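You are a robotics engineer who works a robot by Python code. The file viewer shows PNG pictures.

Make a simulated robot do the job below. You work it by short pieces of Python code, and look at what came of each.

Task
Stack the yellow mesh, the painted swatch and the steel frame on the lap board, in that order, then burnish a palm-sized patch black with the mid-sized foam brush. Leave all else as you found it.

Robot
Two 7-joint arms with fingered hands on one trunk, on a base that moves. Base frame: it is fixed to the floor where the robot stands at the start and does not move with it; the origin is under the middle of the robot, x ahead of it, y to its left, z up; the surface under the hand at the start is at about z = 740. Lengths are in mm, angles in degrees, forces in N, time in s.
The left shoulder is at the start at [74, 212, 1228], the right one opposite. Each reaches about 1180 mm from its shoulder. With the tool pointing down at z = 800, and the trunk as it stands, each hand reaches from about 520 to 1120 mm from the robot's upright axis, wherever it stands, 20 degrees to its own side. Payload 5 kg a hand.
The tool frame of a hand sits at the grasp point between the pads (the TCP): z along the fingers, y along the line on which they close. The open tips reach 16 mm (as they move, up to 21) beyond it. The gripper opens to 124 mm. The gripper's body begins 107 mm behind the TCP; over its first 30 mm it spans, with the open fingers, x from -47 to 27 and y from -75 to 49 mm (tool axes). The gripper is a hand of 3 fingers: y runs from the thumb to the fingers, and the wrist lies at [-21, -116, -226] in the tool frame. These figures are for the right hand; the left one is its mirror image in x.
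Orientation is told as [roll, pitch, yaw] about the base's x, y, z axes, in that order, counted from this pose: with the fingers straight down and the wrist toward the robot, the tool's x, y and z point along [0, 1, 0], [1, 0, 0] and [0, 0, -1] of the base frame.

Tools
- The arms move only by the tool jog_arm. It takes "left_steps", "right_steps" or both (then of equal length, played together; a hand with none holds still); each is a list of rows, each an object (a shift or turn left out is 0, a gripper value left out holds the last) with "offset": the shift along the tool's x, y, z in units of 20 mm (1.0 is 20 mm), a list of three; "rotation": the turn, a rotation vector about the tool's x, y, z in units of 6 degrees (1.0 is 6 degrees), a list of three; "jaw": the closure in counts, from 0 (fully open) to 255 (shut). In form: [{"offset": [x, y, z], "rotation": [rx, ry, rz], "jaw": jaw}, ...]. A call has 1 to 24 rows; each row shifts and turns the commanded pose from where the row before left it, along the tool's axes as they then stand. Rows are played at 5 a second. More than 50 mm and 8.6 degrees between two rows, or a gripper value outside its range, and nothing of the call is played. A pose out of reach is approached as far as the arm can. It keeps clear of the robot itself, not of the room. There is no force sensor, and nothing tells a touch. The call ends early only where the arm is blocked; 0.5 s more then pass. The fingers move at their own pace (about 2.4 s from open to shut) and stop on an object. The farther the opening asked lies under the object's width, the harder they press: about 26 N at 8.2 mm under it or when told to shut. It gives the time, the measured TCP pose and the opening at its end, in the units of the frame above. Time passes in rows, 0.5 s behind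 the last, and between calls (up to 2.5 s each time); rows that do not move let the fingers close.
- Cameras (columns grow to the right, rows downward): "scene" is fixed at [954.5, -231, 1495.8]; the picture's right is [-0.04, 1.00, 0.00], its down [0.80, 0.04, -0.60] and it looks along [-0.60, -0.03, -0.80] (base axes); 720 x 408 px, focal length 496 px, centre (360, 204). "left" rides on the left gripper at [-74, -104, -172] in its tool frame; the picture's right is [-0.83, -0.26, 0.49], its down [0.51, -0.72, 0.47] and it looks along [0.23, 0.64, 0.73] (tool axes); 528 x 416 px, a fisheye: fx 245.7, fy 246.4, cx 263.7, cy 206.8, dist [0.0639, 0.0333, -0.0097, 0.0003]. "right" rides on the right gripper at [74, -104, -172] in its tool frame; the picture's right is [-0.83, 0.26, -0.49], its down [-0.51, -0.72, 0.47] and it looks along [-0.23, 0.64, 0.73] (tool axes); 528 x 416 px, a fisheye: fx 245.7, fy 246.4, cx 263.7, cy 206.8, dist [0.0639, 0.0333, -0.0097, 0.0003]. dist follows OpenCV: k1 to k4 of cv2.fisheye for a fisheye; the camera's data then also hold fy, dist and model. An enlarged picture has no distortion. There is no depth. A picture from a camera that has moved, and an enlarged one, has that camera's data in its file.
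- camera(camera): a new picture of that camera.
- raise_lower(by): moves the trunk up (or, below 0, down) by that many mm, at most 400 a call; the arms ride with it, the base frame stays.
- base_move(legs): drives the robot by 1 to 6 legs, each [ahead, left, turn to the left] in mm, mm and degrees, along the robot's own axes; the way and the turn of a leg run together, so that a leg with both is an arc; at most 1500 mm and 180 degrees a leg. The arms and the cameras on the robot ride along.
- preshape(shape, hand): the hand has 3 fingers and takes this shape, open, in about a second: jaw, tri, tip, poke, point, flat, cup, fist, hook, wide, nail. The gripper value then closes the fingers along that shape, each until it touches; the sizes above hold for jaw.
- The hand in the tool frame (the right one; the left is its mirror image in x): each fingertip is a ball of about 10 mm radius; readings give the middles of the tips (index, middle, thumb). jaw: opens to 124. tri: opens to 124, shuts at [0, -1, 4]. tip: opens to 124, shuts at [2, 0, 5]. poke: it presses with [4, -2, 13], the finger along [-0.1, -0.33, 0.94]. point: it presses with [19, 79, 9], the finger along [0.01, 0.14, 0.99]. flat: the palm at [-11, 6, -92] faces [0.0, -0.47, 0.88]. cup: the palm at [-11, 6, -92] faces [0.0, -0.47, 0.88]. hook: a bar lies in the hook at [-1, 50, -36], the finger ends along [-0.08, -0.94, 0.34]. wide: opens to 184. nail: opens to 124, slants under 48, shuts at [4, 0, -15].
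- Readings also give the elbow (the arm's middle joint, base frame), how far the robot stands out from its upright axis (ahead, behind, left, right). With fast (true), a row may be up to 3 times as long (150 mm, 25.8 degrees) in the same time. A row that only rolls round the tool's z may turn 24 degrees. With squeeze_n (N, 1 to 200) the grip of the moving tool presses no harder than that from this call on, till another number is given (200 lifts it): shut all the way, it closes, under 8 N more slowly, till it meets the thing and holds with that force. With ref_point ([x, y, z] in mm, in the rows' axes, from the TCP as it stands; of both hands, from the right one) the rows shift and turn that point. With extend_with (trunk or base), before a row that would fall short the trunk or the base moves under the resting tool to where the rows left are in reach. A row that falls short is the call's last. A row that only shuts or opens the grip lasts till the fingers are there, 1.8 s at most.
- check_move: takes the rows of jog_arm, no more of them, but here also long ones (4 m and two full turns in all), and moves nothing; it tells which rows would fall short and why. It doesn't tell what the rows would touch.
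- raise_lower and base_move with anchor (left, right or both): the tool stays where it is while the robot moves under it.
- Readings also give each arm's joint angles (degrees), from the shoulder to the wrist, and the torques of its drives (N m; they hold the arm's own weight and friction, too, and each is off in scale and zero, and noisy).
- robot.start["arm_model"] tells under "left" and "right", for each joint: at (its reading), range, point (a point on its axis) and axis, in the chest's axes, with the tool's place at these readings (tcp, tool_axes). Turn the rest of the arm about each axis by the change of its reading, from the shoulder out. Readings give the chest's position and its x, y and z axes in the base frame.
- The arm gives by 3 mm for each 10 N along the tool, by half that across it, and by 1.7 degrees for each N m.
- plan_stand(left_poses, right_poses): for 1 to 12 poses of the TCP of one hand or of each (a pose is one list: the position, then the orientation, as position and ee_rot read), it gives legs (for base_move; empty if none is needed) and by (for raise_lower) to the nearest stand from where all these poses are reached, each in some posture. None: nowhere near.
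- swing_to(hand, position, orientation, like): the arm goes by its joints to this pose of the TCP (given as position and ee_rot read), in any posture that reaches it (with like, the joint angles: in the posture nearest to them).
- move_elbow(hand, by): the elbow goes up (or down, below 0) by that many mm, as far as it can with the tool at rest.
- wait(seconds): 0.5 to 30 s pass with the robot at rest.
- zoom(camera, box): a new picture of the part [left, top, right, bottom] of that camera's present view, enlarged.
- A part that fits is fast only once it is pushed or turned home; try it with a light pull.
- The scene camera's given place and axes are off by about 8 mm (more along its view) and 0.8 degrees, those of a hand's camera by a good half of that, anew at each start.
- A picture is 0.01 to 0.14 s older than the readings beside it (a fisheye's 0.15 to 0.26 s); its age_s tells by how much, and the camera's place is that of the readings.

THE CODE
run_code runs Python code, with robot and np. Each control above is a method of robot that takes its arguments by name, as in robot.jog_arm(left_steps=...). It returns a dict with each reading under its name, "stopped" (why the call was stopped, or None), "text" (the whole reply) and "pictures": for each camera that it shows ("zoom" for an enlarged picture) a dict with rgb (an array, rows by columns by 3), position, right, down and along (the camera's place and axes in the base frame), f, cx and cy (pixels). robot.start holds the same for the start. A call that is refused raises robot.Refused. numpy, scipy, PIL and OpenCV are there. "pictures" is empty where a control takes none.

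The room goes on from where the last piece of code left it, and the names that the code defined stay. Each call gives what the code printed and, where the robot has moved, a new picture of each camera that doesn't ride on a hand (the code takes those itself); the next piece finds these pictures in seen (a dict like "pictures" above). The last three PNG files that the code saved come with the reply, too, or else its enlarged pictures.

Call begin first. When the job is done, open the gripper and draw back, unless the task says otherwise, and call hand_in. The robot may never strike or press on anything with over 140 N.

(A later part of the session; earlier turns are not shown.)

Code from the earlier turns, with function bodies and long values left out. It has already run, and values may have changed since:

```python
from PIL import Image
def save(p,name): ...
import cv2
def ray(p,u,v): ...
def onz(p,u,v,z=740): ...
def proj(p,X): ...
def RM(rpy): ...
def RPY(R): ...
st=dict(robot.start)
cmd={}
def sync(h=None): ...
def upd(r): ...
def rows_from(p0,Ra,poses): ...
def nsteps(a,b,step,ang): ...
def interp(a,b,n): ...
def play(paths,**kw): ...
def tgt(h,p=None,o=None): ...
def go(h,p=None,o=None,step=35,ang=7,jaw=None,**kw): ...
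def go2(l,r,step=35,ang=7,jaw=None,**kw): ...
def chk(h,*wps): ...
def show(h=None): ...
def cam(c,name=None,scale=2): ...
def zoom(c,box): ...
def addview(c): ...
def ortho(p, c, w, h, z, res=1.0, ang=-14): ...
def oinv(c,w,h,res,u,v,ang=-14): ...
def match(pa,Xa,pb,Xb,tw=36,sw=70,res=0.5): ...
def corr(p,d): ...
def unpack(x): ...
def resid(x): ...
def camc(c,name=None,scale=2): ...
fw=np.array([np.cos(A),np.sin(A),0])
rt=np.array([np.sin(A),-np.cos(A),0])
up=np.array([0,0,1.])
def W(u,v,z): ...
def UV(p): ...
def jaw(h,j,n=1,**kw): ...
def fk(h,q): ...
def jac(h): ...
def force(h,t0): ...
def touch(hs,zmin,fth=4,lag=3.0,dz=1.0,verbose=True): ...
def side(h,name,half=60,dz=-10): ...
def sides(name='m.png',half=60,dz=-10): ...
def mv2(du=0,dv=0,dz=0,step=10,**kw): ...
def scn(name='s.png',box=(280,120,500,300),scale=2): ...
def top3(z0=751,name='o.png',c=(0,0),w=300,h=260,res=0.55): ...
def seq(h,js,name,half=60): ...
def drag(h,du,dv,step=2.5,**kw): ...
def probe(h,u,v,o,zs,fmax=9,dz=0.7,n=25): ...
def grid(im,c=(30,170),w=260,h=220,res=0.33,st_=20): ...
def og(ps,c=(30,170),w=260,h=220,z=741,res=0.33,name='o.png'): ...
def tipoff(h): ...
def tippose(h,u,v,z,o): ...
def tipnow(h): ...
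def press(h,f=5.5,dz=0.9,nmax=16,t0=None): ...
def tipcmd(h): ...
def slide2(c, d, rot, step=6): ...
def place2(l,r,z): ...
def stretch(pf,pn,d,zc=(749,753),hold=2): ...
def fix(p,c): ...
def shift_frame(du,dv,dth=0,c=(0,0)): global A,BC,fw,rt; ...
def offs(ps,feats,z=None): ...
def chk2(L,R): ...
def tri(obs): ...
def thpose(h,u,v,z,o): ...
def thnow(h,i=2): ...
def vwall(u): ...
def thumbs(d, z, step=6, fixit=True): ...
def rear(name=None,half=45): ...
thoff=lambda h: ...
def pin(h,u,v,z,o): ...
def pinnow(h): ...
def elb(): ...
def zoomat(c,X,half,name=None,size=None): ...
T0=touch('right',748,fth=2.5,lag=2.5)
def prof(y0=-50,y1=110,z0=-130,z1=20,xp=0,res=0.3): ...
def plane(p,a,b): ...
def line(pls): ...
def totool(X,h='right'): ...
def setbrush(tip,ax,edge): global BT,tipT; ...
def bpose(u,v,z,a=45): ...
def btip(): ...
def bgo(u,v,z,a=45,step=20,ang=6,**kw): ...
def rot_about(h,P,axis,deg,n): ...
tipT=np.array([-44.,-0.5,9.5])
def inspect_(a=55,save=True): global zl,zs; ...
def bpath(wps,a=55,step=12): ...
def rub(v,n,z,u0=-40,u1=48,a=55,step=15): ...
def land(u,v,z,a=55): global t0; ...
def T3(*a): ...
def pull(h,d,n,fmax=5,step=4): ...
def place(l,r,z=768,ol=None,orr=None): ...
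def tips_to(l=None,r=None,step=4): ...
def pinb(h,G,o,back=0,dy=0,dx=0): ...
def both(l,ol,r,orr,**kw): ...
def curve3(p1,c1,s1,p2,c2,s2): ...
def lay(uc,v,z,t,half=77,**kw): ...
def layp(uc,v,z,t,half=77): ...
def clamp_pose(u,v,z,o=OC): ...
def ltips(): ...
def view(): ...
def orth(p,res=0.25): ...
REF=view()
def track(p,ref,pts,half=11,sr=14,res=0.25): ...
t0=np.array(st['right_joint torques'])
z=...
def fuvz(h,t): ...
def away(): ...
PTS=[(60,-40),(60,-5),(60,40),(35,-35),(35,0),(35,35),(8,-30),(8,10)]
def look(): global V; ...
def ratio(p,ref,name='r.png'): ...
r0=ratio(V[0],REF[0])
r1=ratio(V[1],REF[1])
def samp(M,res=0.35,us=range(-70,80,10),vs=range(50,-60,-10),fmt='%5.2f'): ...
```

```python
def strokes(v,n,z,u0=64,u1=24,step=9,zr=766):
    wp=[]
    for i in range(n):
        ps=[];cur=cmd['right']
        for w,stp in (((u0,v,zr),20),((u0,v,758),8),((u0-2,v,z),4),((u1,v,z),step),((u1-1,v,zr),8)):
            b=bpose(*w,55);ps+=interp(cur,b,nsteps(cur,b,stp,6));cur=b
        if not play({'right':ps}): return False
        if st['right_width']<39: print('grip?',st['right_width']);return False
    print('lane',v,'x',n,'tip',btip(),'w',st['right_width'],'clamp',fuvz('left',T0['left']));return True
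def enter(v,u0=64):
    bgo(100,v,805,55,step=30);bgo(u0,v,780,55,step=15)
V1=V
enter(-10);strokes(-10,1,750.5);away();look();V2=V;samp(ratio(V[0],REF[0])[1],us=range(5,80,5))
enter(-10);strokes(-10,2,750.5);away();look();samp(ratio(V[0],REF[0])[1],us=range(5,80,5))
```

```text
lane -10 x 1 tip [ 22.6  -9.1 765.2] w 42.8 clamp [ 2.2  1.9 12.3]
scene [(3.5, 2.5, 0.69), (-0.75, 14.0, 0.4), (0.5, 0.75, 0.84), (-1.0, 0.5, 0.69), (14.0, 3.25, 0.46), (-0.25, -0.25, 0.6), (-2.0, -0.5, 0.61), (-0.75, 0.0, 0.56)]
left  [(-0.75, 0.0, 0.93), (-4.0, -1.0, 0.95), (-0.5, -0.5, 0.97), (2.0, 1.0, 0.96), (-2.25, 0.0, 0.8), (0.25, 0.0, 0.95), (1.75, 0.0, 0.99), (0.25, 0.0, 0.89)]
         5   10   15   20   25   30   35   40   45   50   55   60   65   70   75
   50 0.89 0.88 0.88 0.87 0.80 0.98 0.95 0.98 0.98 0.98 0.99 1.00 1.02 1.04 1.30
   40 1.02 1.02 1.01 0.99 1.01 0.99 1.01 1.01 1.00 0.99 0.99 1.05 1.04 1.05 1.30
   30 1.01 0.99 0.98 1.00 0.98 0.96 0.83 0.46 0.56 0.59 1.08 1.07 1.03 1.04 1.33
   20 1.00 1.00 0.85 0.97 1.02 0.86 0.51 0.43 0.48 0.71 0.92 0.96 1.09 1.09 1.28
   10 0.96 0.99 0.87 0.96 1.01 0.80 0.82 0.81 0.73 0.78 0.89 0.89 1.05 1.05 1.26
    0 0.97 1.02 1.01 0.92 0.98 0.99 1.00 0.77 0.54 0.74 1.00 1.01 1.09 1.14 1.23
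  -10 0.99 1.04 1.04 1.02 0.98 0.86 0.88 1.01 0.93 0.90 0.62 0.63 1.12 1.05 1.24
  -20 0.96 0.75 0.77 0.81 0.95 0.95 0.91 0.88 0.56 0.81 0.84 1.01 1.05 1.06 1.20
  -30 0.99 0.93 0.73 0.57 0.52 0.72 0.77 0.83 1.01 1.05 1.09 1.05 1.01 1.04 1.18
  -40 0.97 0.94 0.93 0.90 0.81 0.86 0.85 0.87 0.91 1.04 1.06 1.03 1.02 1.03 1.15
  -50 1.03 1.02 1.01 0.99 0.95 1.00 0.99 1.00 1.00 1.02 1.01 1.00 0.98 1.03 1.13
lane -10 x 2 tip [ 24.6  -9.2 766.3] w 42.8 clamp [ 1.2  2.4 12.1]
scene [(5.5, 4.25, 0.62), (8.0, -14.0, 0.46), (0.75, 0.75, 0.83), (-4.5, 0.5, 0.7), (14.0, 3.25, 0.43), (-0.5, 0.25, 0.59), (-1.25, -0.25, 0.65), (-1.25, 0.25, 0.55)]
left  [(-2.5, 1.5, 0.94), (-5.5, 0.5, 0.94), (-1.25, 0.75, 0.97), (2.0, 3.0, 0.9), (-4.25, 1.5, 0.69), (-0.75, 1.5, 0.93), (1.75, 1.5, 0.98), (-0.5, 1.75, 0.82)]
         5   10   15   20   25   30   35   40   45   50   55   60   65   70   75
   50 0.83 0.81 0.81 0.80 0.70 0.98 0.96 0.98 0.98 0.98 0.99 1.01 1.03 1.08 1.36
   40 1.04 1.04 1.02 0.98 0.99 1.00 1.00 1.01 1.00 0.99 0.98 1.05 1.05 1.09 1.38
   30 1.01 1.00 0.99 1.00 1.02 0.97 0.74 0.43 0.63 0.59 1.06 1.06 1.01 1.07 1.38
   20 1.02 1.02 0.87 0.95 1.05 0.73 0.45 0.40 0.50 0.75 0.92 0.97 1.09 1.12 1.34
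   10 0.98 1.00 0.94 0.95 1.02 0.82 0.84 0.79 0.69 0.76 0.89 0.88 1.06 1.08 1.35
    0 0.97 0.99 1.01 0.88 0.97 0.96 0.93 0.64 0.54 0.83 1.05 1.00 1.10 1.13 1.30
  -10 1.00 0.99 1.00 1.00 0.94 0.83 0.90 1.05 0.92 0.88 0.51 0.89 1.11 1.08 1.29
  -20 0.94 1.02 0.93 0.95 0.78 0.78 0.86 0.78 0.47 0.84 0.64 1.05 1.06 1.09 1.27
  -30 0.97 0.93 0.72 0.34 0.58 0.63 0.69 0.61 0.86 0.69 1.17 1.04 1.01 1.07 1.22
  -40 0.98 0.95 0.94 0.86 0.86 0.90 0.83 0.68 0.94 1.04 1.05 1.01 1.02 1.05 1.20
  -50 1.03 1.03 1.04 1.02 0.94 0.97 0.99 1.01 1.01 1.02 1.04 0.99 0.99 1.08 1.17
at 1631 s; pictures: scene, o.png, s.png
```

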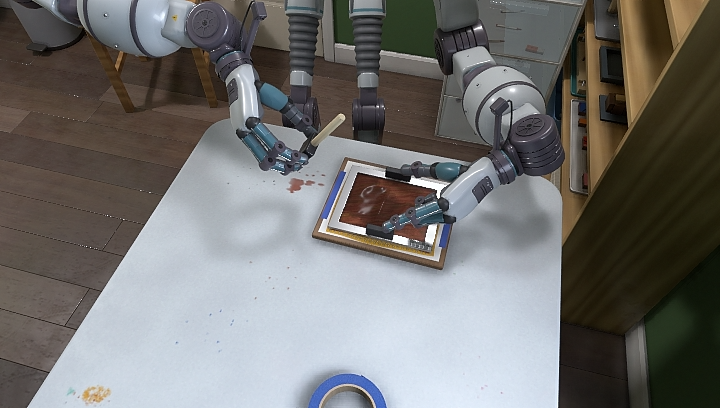

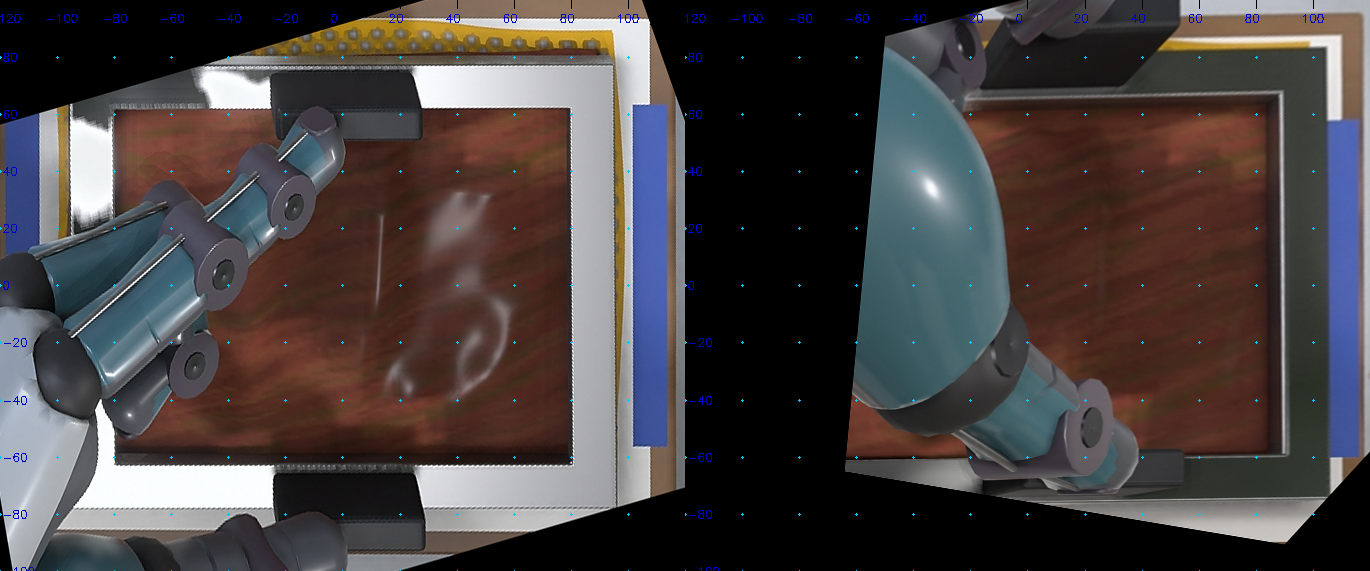

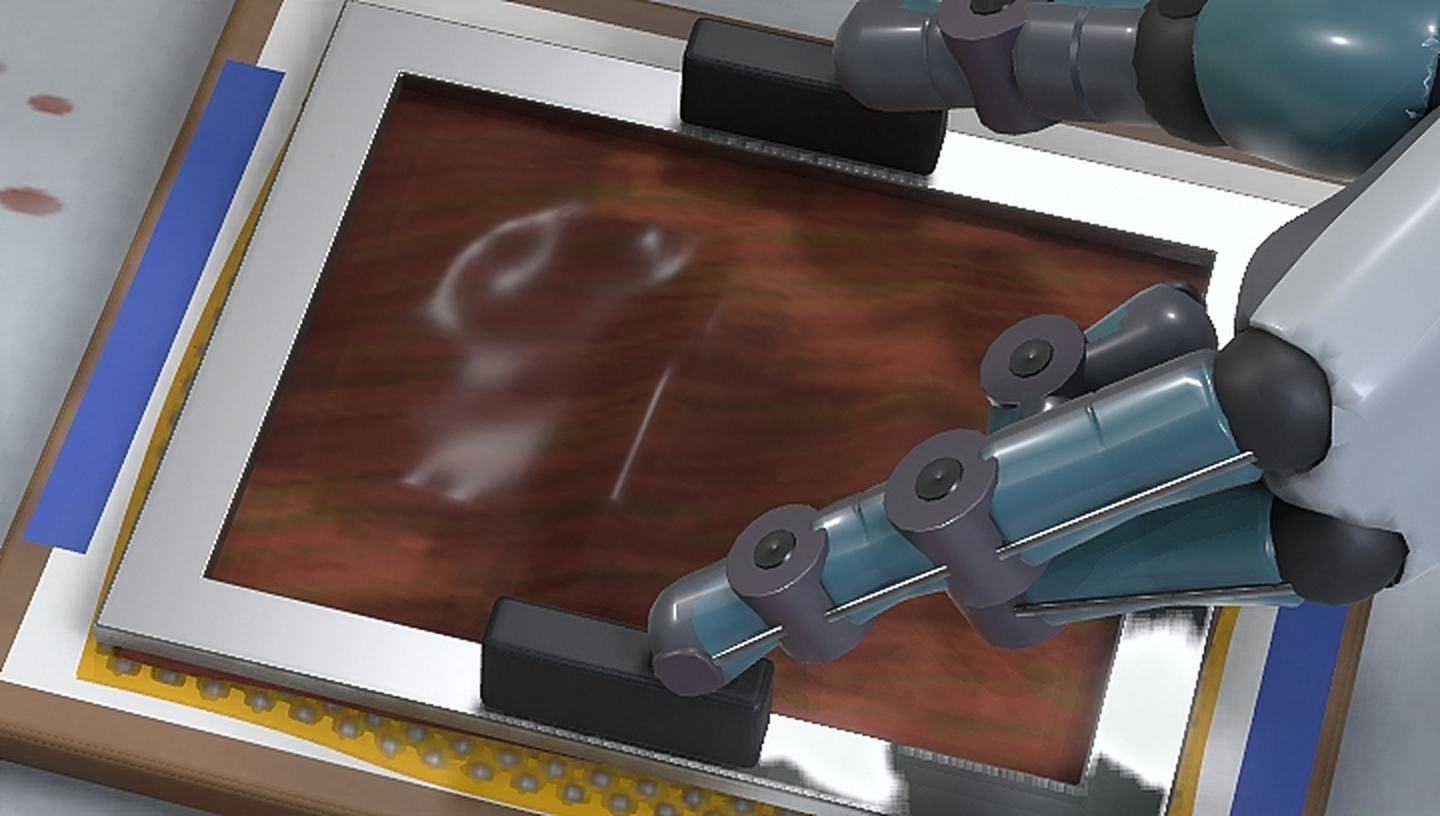

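```python
a=camc('left','a.png',2);b=camc('right','b.png',2)
c=zoomat('right',W(50,560,770),70,'c.png')
```

```text
at 1631 s; pictures: a.png, b.png, c.png
```

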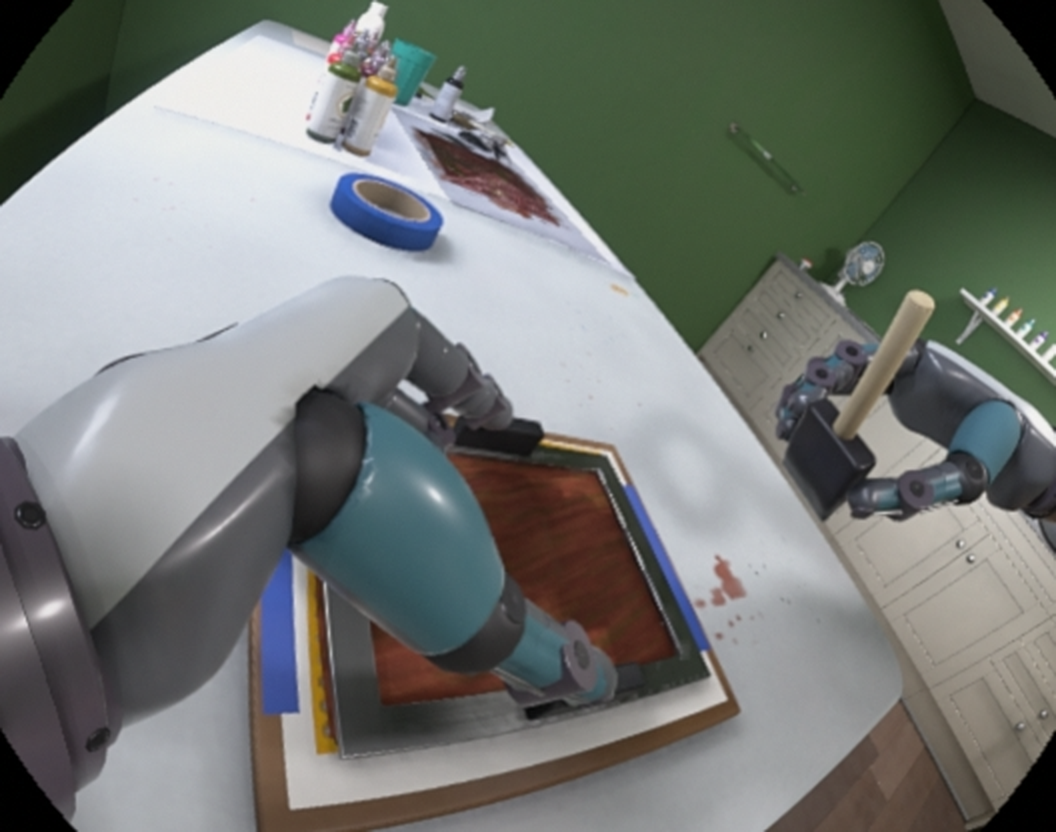

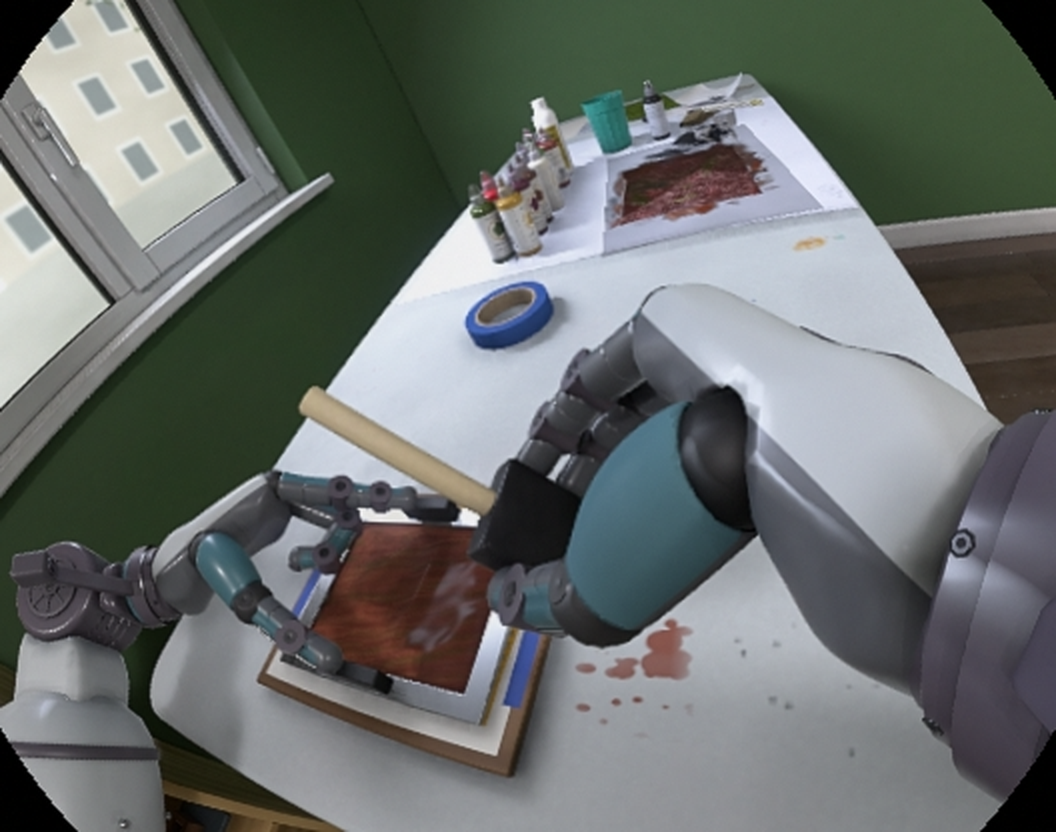

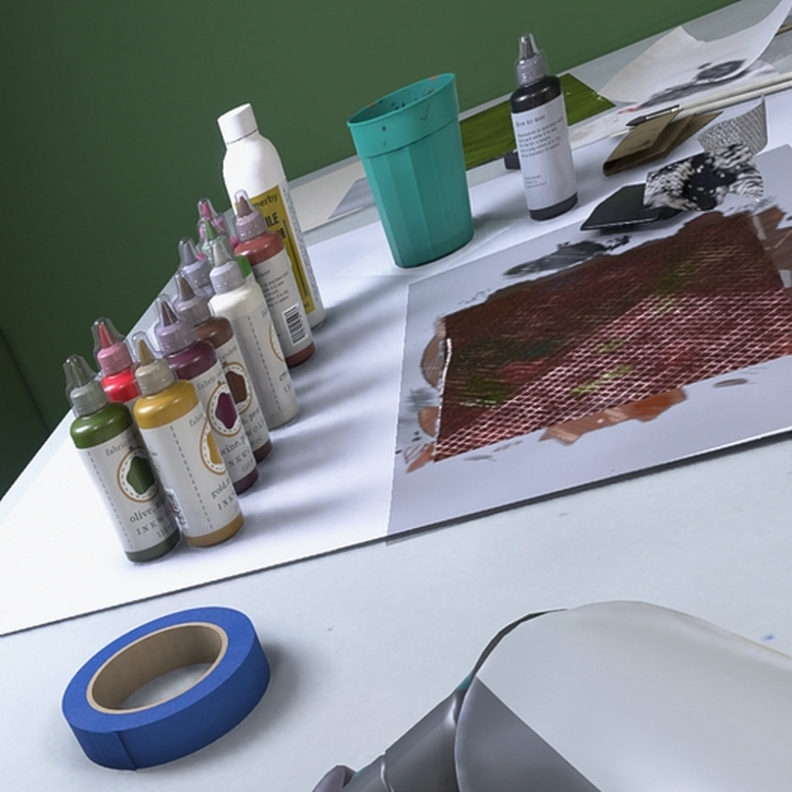

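```python
c=fix(zoom('right',[305,35,385,95]),'right');Image.fromarray(c['rgb']).resize((1056,792),Image.LANCZOS).save('c.png')
a=zoomat('left',W(165,0,845),25,'a.png')
print(UV(onz(c,c['rgb'].shape[1]*0.42,c['rgb'].shape[0]*0.58,742)))
```

```text
[ 167.5 1008.6  742. ]
at 1631 s; pictures: c.png, a.png
```

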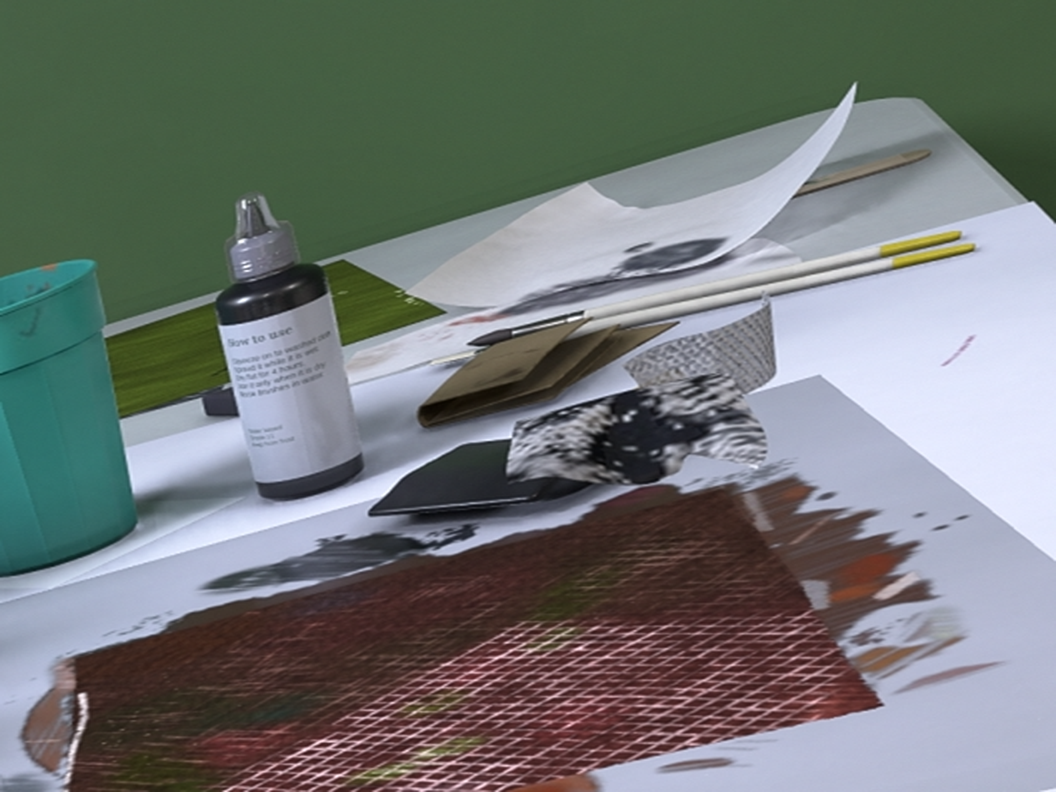

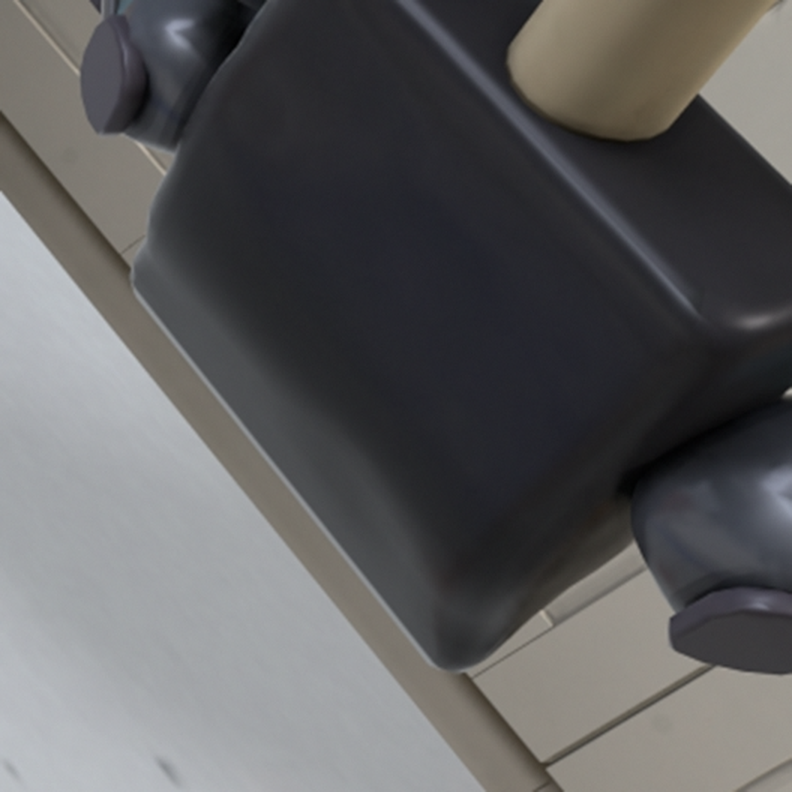

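```python
V3=V
bgo(100,0,805,55,step=30);bgo(64,0,780,55,step=15);bgo(64,0,762,55,step=6)
t0=np.array(st['right_joint torques'])
for z in (756,753,751,750,749):
    bgo(64,0,z,55,step=3);print(z,btip(),fuvz('right',t0))
for u in (58,52,46,40):
    bpath([(u,0,749)],step=3);print(btip(),fuvz('right',t0),st['right_width'])
bgo(40,0,766,55,step=6)
strokes(0,3,749,64,40,step=5)
away();look()
A=orth(V3[1],0.35).astype(np.float32);B=orth(V[1],0.35).astype(np.float32)
g=lambda I:cv2.GaussianBlur(I[...,0],(0,0),8)
samp(g(B)/(g(A)+1e-3),us=range(5,80,5))
```

```text
756 [ 64.8  -0.1 755. ] [-0.6 -0.4  0.2]
753 [ 62.8   0.3 752.3] [-1.  -0.2  2.1]
751 [ 64.6   1.6 752. ] [-1.8  0.5  3.5]
750 [ 64.6   1.1 751.6] [-1.3  0.2  4.7]
749 [ 64.7   1.5 751.4] [-3.6 -0.4  5.8]
[ 60.3   0.6 750. ] [ 1.6 -0.3  4.1] 42.6
[ 52.8   2.3 749.5] [ 2.4 -1.1  3.7] 42.9
[ 47.7   1.6 749.7] [ 2.2 -1.2  4.5] 42.9
[ 42.5   1.5 749.4] [ 2.  -1.   3.1] 42.9
lane 0 x 3 tip [ 40.1   1.5 766.1] w 43.1 clamp [ 2.4  0.7 12.3]
scene [(4.75, 3.5, 0.66), (7.75, 3.75, 0.45), (4.25, 1.75, 0.76), (-3.5, -0.5, 0.69), (0.0, -12.75, 0.39), (-0.5, -0.25, 0.58), (-1.0, -0.25, 0.68), (-1.25, -0.25, 0.58)]
left  [(-2.0, 1.5, 0.93), (-5.0, 0.25, 0.92), (-1.5, 0.75, 0.96), (1.5, 2.25, 0.93), (-3.5, 1.0, 0.84), (-1.25, 1.25, 0.94), (1.25, 1.25, 0.98), (-0.75, 1.25, 0.86)]
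         5   10   15   20   25   30   35   40   45   50   55   60   65   70   75
   50 0.99 0.99 1.00 1.01 1.01 1.00 1.00 1.00 1.00 1.00 0.99 0.99 0.99 0.99 0.98
   40 1.00 0.99 0.99 0.99 0.99 1.00 1.00 0.99 0.99 0.99 0.98 0.97 0.96 0.98 0.99
   30 0.99 1.00 1.00 1.00 0.99 1.00 1.00 0.99 0.99 0.98 0.97 0.97 0.96 0.97 0.99
   20 1.00 1.00 1.00 0.99 0.98 0.99 0.99 0.99 1.00 1.00 1.00 0.99 0.98 0.99 0.99
   10 1.00 1.00 1.00 1.00 0.99 0.99 0.98 0.99 1.00 1.00 1.01 1.01 1.00 0.99 0.99
    0 1.00 1.01 1.01 1.01 1.01 1.02 1.00 0.99 0.98 0.99 0.99 0.99 0.98 0.98 0.98
  -10 0.99 0.99 0.98 0.98 1.00 1.01 1.00 1.00 1.00 1.00 0.99 0.99 0.98 0.98 1.00
  -20 0.97 0.96 0.96 0.99 1.02 1.01 1.01 1.01 1.00 1.00 0.99 0.99 0.99 0.99 0.98
  -30 1.01 0.99 0.97 1.00 1.00 1.00 0.99 0.97 0.97 0.98 0.99 1.00 0.99 0.99 0.98
  -40 1.00 1.00 1.00 1.00 1.00 0.99 1.00 1.01 1.01 0.99 0.98 0.99 0.99 0.99 0.99
  -50 0.98 1.00 0.99 0.97 1.01 0.99 1.00 0.99 0.99 0.98 0.99 1.00 0.99 0.99 0.99
at 1654 s; pictures: scene, o.png, s.png
```

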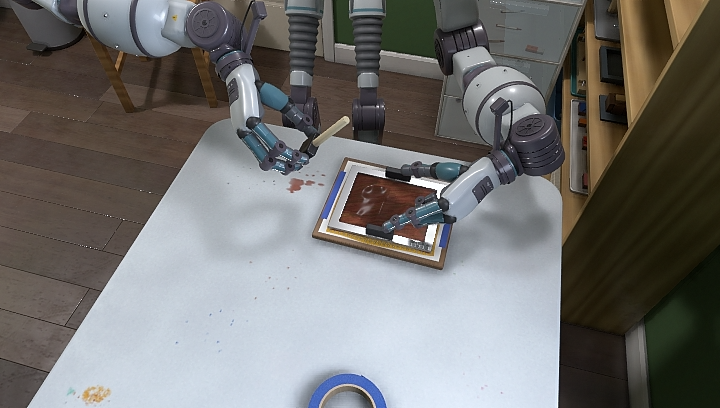

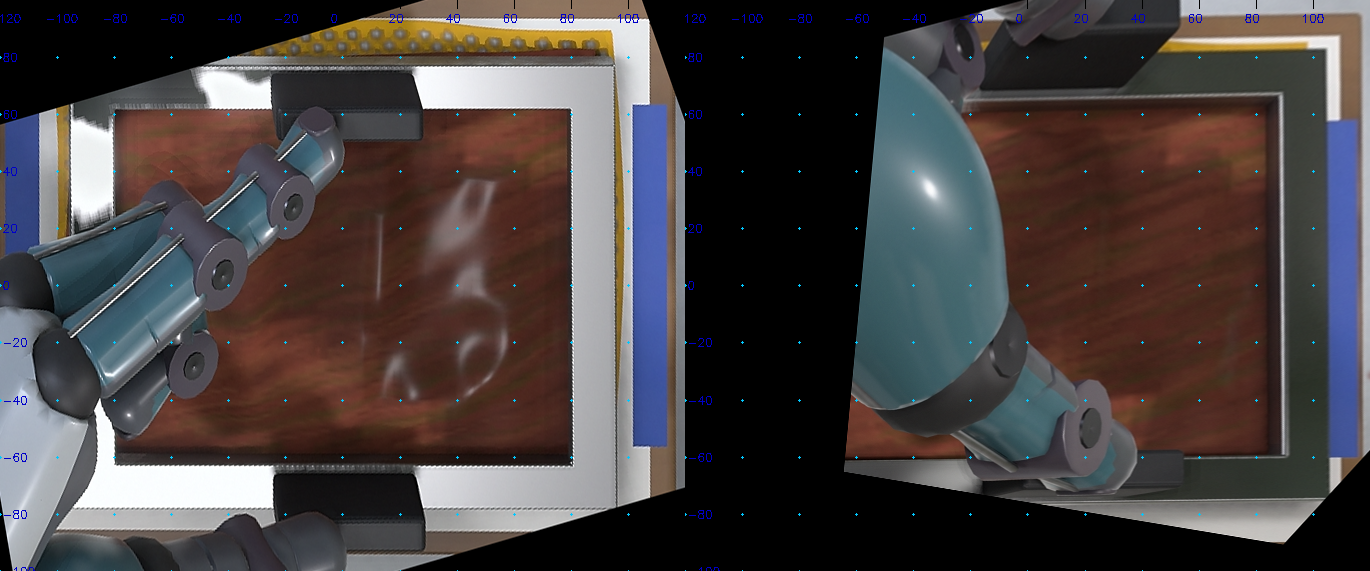

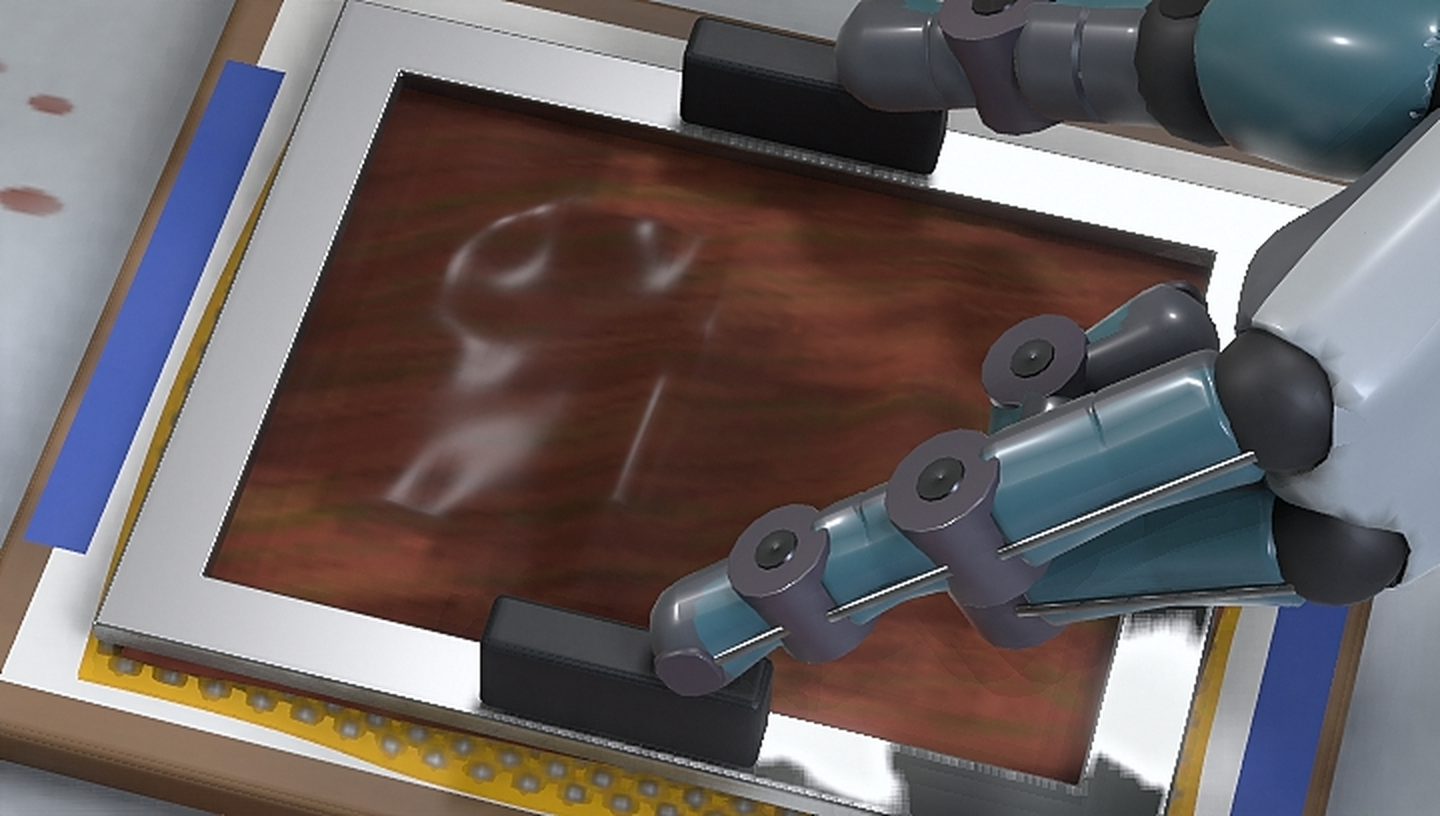

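```python
a=zoomat('left',W(140,0,875),50,'a.png')
s=zoomat('scene',W(140,0,880),55,'s.png',2)
b=zoomat('right',W(130,0,890),110,'b.png')
```

```text
at 1654 s; pictures: a.png, s.png, b.png
```

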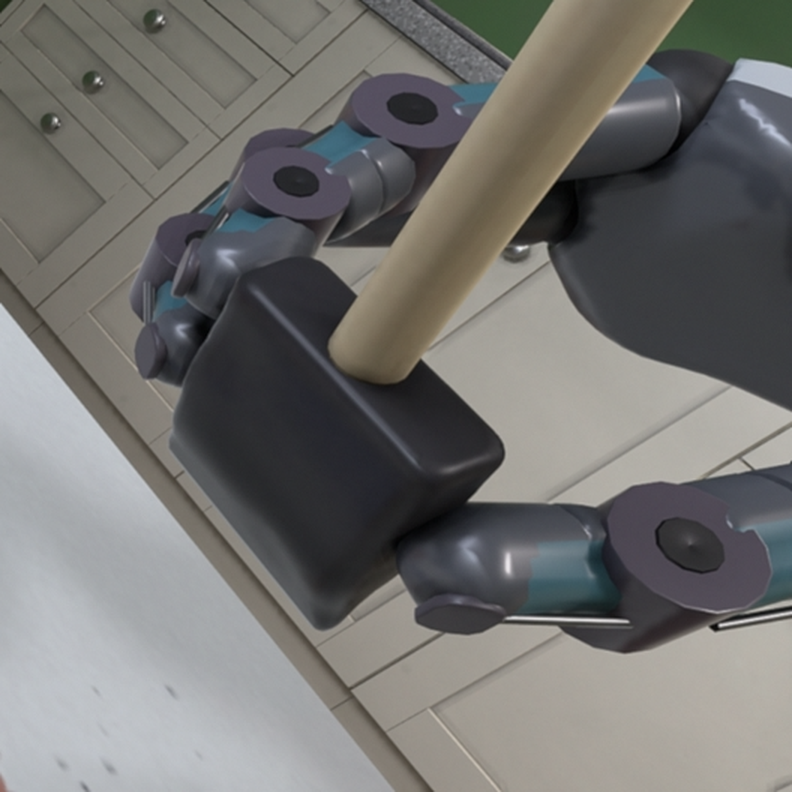

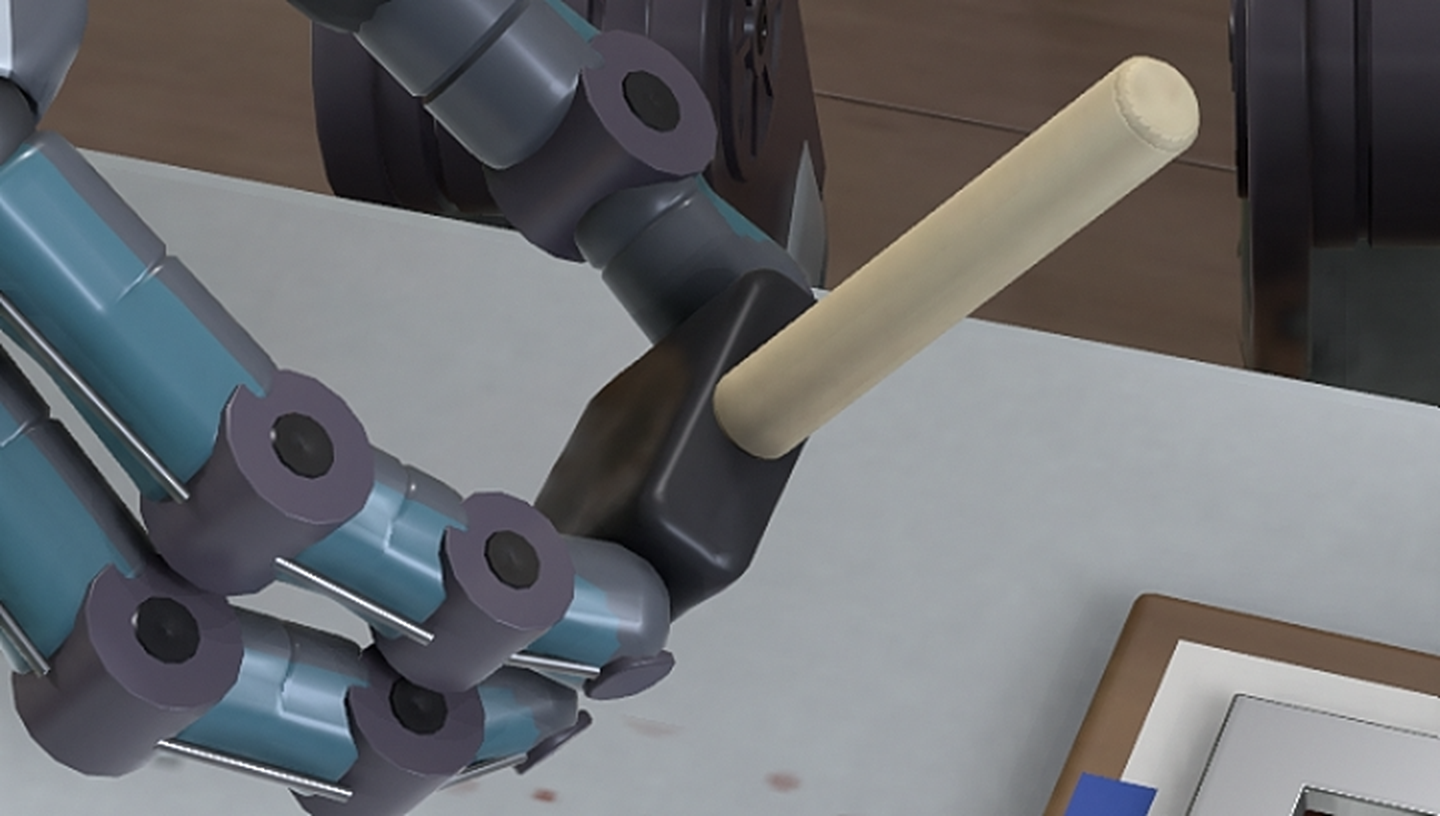

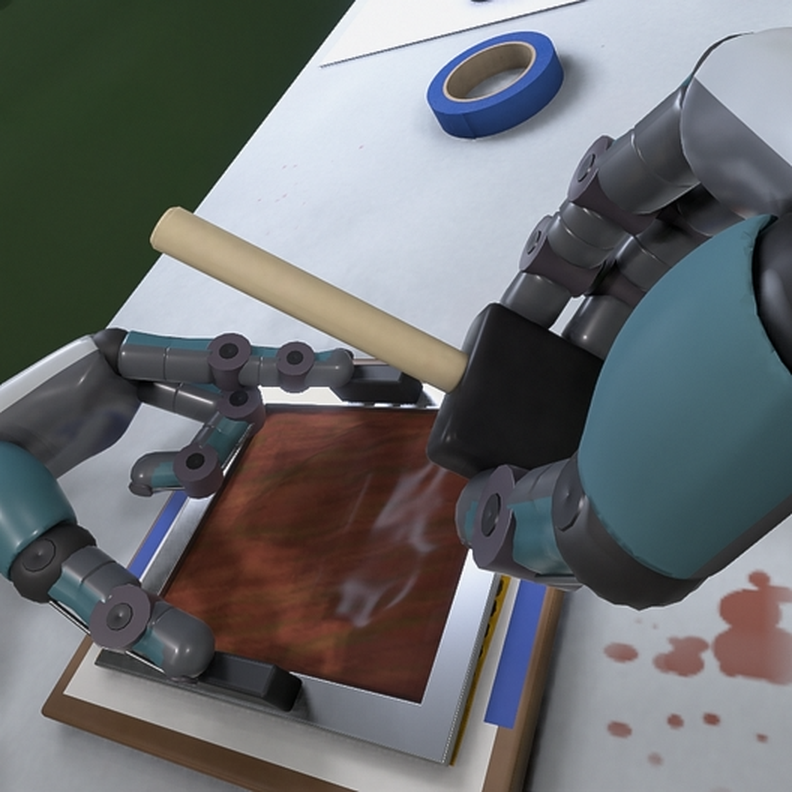

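```python
E=T3((s,(1156,103),2),(b,(165,227),1.5))
B0=T3((s,(757,414),2),(b,(458,372),1.5),(a,(374,348),1.5))
R=RM(st['right_ee_rot']);P=np.array(st['right_position'])
e=R.T@(W(*E)-P);b0_=R.T@(W(*B0)-P);ax=(b0_-e)/np.linalg.norm(b0_-e)
print('end',e,'base',b0_,'axis',np.round(ax,3),'len',np.linalg.norm(e-b0_),'tilt',np.degrees(np.arctan2(E[2]-B0[2],B0[0]-E[0])))
print('tip guess',b0_+62*ax)
for q in ((170,443),(326,630)):
    print(UV(onz(a,q[0]/1.5,q[1]/1.5,829)),UV(onz(a,q[0]/1.5,q[1]/1.5,832)))
```

```text
[ 78.4  -0.4 949. ] [0.3, 0.3]
[135.8   1.1 881.9] [1.4, 1.3, 1.2]
end [109.   -0.5  15.7] base [20.8 -0.  10.1] axis [-1.   0.  -0.1] len 88.347553979707 tilt 49.468093374858924
tip guess [-41.    0.4   6.2]
[193.5  33.2 829. ] [183.5  29.1 832. ]
[194.1 -17.1 829. ] [184.1 -19.7 832. ]
at 1654 s; pictures: none, as the robot has not moved
```

```python
BT0=BT.copy();tipT0=tipT.copy()
c5,s5=np.cos(np.radians(5)),np.sin(np.radians(5))
BT=np.array([[-c5,0,s5],[0,1,0],[-s5,0,-c5]]);tipT=np.array([-43.5,0,6.5])
def unclamp(dz=12):
    go('left',cmd['left'][0]+8*up+1.0*rt,step=2);go('left',cmd['left'][0]+dz*up,step=5)
def clamp(u,z0,o,F=14,v=-3.1):
    go('left',*clamp_pose(u,v,max(z0+25,800),o),step=8);go('left',*clamp_pose(u,v,z0,o),step=5)
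    T0['left']=np.array(st['left_joint torques']);con=False
    for i in range(22):
        go('left',cmd['left'][0]-1.2*up-(0.45*rt if con else 0));f=fuvz('left',T0['left']);con=con or f[2]>2.5
        if f[2]>F:break
    lt=ltips();print('clamp',i,f,lt[0],lt[2],lt[1]);elb()
unclamp()
clamp(-39,777,[-53,0,-14],F=14)
bgo(175,0,830,55)
REF=view();look()
b=zoomat('right',W(-30,0,770),70,'b.png')
```

```text
clamp 12 [ 3.7 -1.8 15.5] [-39.   72.2 769. ] [-39.1 -64.6 769. ] [-96.6  -3.7 793.9]
L elbow [-86.1, -13.6, 782.1] out y 138 R elbow [48.2, -936.3, 1012.5]
scene [(0.0, 0.0, 0.99), (0.0, 0.0, 0.99), (0.0, 0.0, 0.99), (0.0, 0.0, 1.0), (0.0, 0.0, 0.99), (0.0, 0.0, 1.0), (0.0, 0.0, 0.99), (0.0, 0.0, 0.99)]
left  [(0.0, 0.0, 0.99), (0.0, 0.0, 0.98), (0.0, 0.0, 0.99), (0.0, 0.0, 0.99), (0.0, 0.0, 0.97), (0.0, 0.0, 0.98), (0.0, 0.0, 0.99), (0.0, 0.0, 0.97)]
at 1668 s; pictures: scene, o.png, s.png, b.png
```

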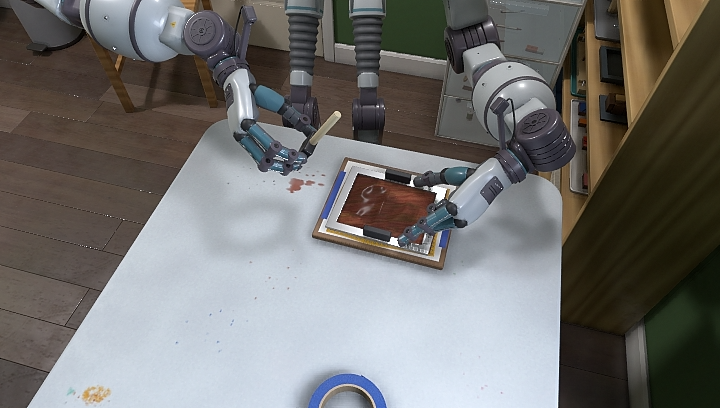

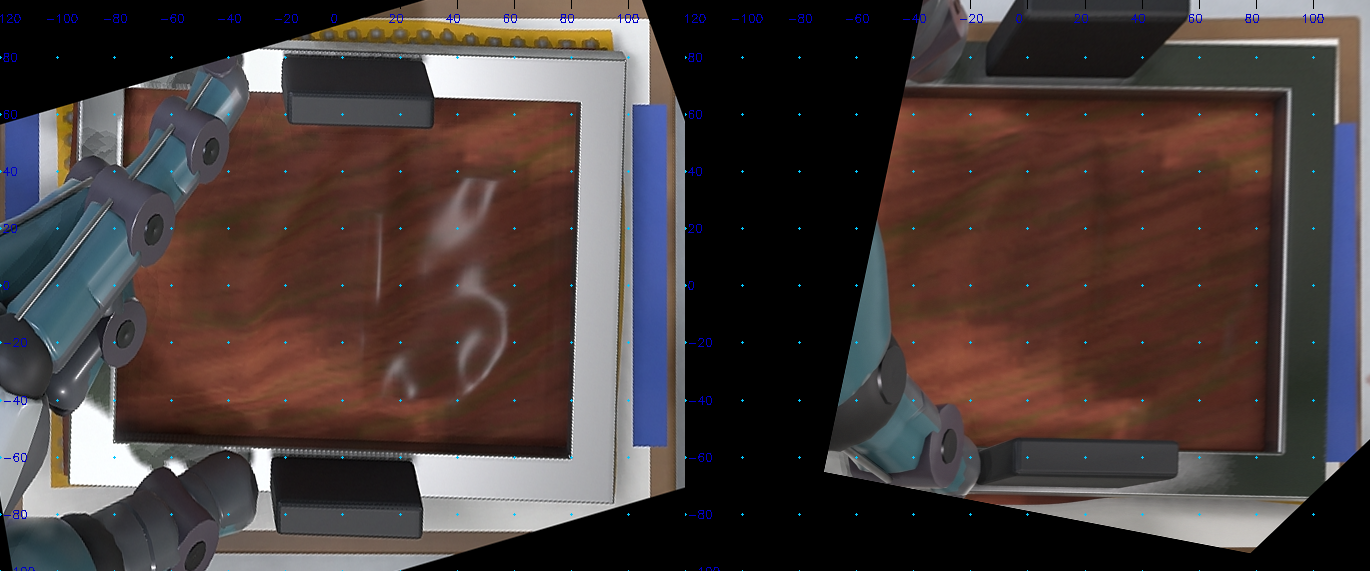

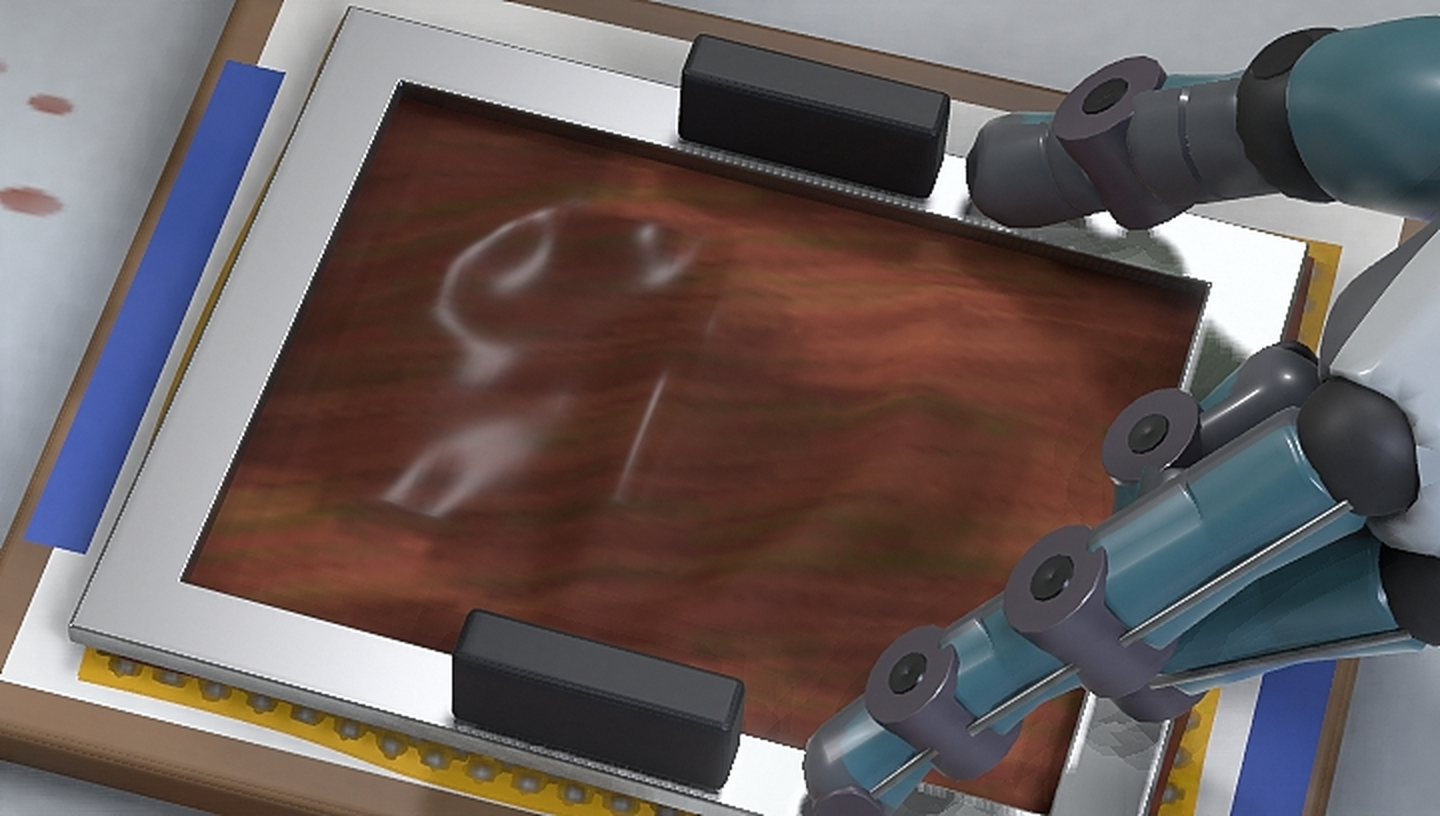

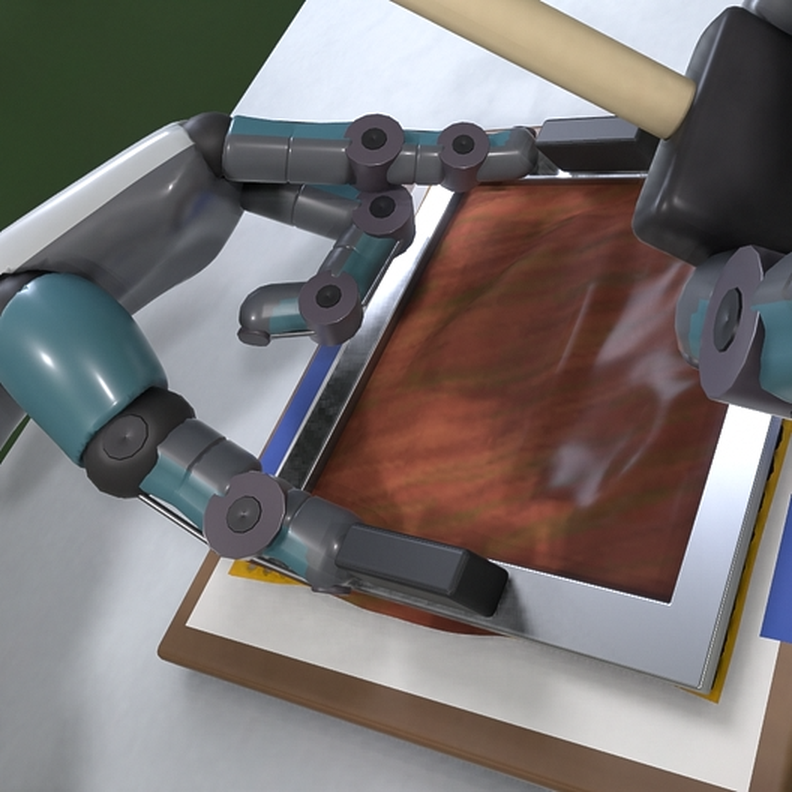

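```python
D=R.T@(W(*T3((s,(511,558),2),(a,(296,180),1.5)))-P);Pp=R.T@(W(*T3((s,(303,444),2),(a,(411,108),1.5)))-P)
Th=R.T@(W(*T3((s,(651,101),2),(a,(690,544),1.5)))-P)
print('index DIP cap',D,'PIP cap',Pp,'thumb cap',Th)
for aa in (55,48):
    p_,R_=bpose(0,0,753,aa)
    for nm,c,r in (('mid DIP',D,9.5),('mid PIP',Pp,12)):
        low=c+np.array([-25-20,0,0])   # lower end of the middle finger's joint housing
        X=UV(p_+R_@low);print(aa,nm,X,'lowest z',round(X[2]-r*np.cos(np.radians(aa+5)),1),'v max',round(X[1]+r,1))
    print('mid tip',UV(p_+R_@np.array([-16,32.5,5])),'thumb tip',UV(p_+R_@np.array([0,-32.5,3])),'thumb joint low end',UV(p_+R_@(Th+np.array([-22,0,0]))))
```

```text
[152.1  42.2 891.6] [0.6, 0.6]
[174.6  49.2 912.3] [0.4, 0.4]
[164.4 -42.2 890.4] [0.1, 0.1]
index DIP cap [18.3 40.9 -9.1] PIP cap [ 21.3  47.6 -39.6] thumb cap [ 10.9 -43.7 -17.5]
55 mid DIP [  5.1  40.9 775.4] lowest z 770.6 v max 50.4
55 mid PIP [ 30.   47.6 793.2] lowest z 787.2 v max 59.6
mid tip [-12.5  32.5 777.6] thumb tip [-18.7 -32.5 792.4] thumb joint low end [  4.6 -43.7 793.1]
48 mid DIP [  2.4  40.9 775.8] lowest z 770.1 v max 50.4
48 mid PIP [ 24.9  47.6 796.6] lowest z 789.4 v max 59.6
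mid tip [-15.4  32.5 775.9] thumb tip [-23.4 -32.5 789.8] thumb joint low end [ -0.3 -43.7 793.4]
at 1668 s; pictures: none, as the robot has not moved
```

```python
bgo(100,-15,805,55,step=30);bgo(66,-15,780,55,step=15);bgo(66,-15,762,55,step=6)
t0=np.array(st['right_joint torques'])
for z in (756,753,752,751):
    bgo(66,-15,z,55,step=3);print(z,btip(),fuvz('right',t0))
for u in (45,25,5,-10):
    bpath([(u,-15,751.3)],step=7);print(btip(),fuvz('right',t0),st['right_width'],fuvz('left',T0['left']))
s=zoomat('scene',W(-30,0,800),75,'s0.png',1.5)
bgo(-10,-15,767,55,step=6);bgo(66,-15,768,55,step=20);bgo(66,11,766,55,step=15);bgo(66,11,758,55,step=5);bgo(65,11,751.3,55,step=3)
for u in (45,25,5,-10):
    bpath([(u,11,751.3)],step=7);print(btip(),fuvz('right',t0),st['right_width'],fuvz('left',T0['left']))
away();look()
```

```text
756 [ 66.7 -14.1 756.5] [-1.6  1.3 -0.8]
753 [ 67.2 -13.9 755.1] [-1.5  0.6  0.5]
752 [ 67.5 -12.6 753.2] [-0.1  0.4  1.7]
751 [ 67.2 -14.9 752.1] [-1.6  0.7  2.1]
[ 46.1 -13.9 752.9] [0.6 1.2 2.3] 42.6 [ 1.  -0.9 14.6]
[ 25.6 -13.7 752. ] [ 4.7 -1.7  2.4] 42.7 [ 1.4  1.  14.6]
[  4.6 -13.8 752. ] [5.3 0.2 2.7] 42.4 [ 1.   0.  14.4]
[ -9.5 -13.2 751.9] [ 8.1 -1.2  2.4] 42.4 [ 0.7  0.9 15.1]
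Traceback (most recent call last):
  File "code252", line 7, in <module>
    s=zoomat('scene',W(-30,0,800),75,'s0.png',1.5)
  File "code82", line 3, in zoomat
    p=camc(c) if c!='scene' else fix(cam('scene'),'scene');q=proj(p,X)[0];H,Wd=p['rgb'].shape[:2]
                                 ~~~^^^^^^^^^^^^^^^^^^^^^^
  File "code54", line 5, in fix
    q=corr(p,D[ci[c]])
  File "code10", line 30, in corr
    M2=M@Rot.from_rotvec(d[3:],degrees=True).as_matrix()
                         ~^^^^
IndexError: invalid index to scalar variable.
at 1678 s; pictures: scene
```

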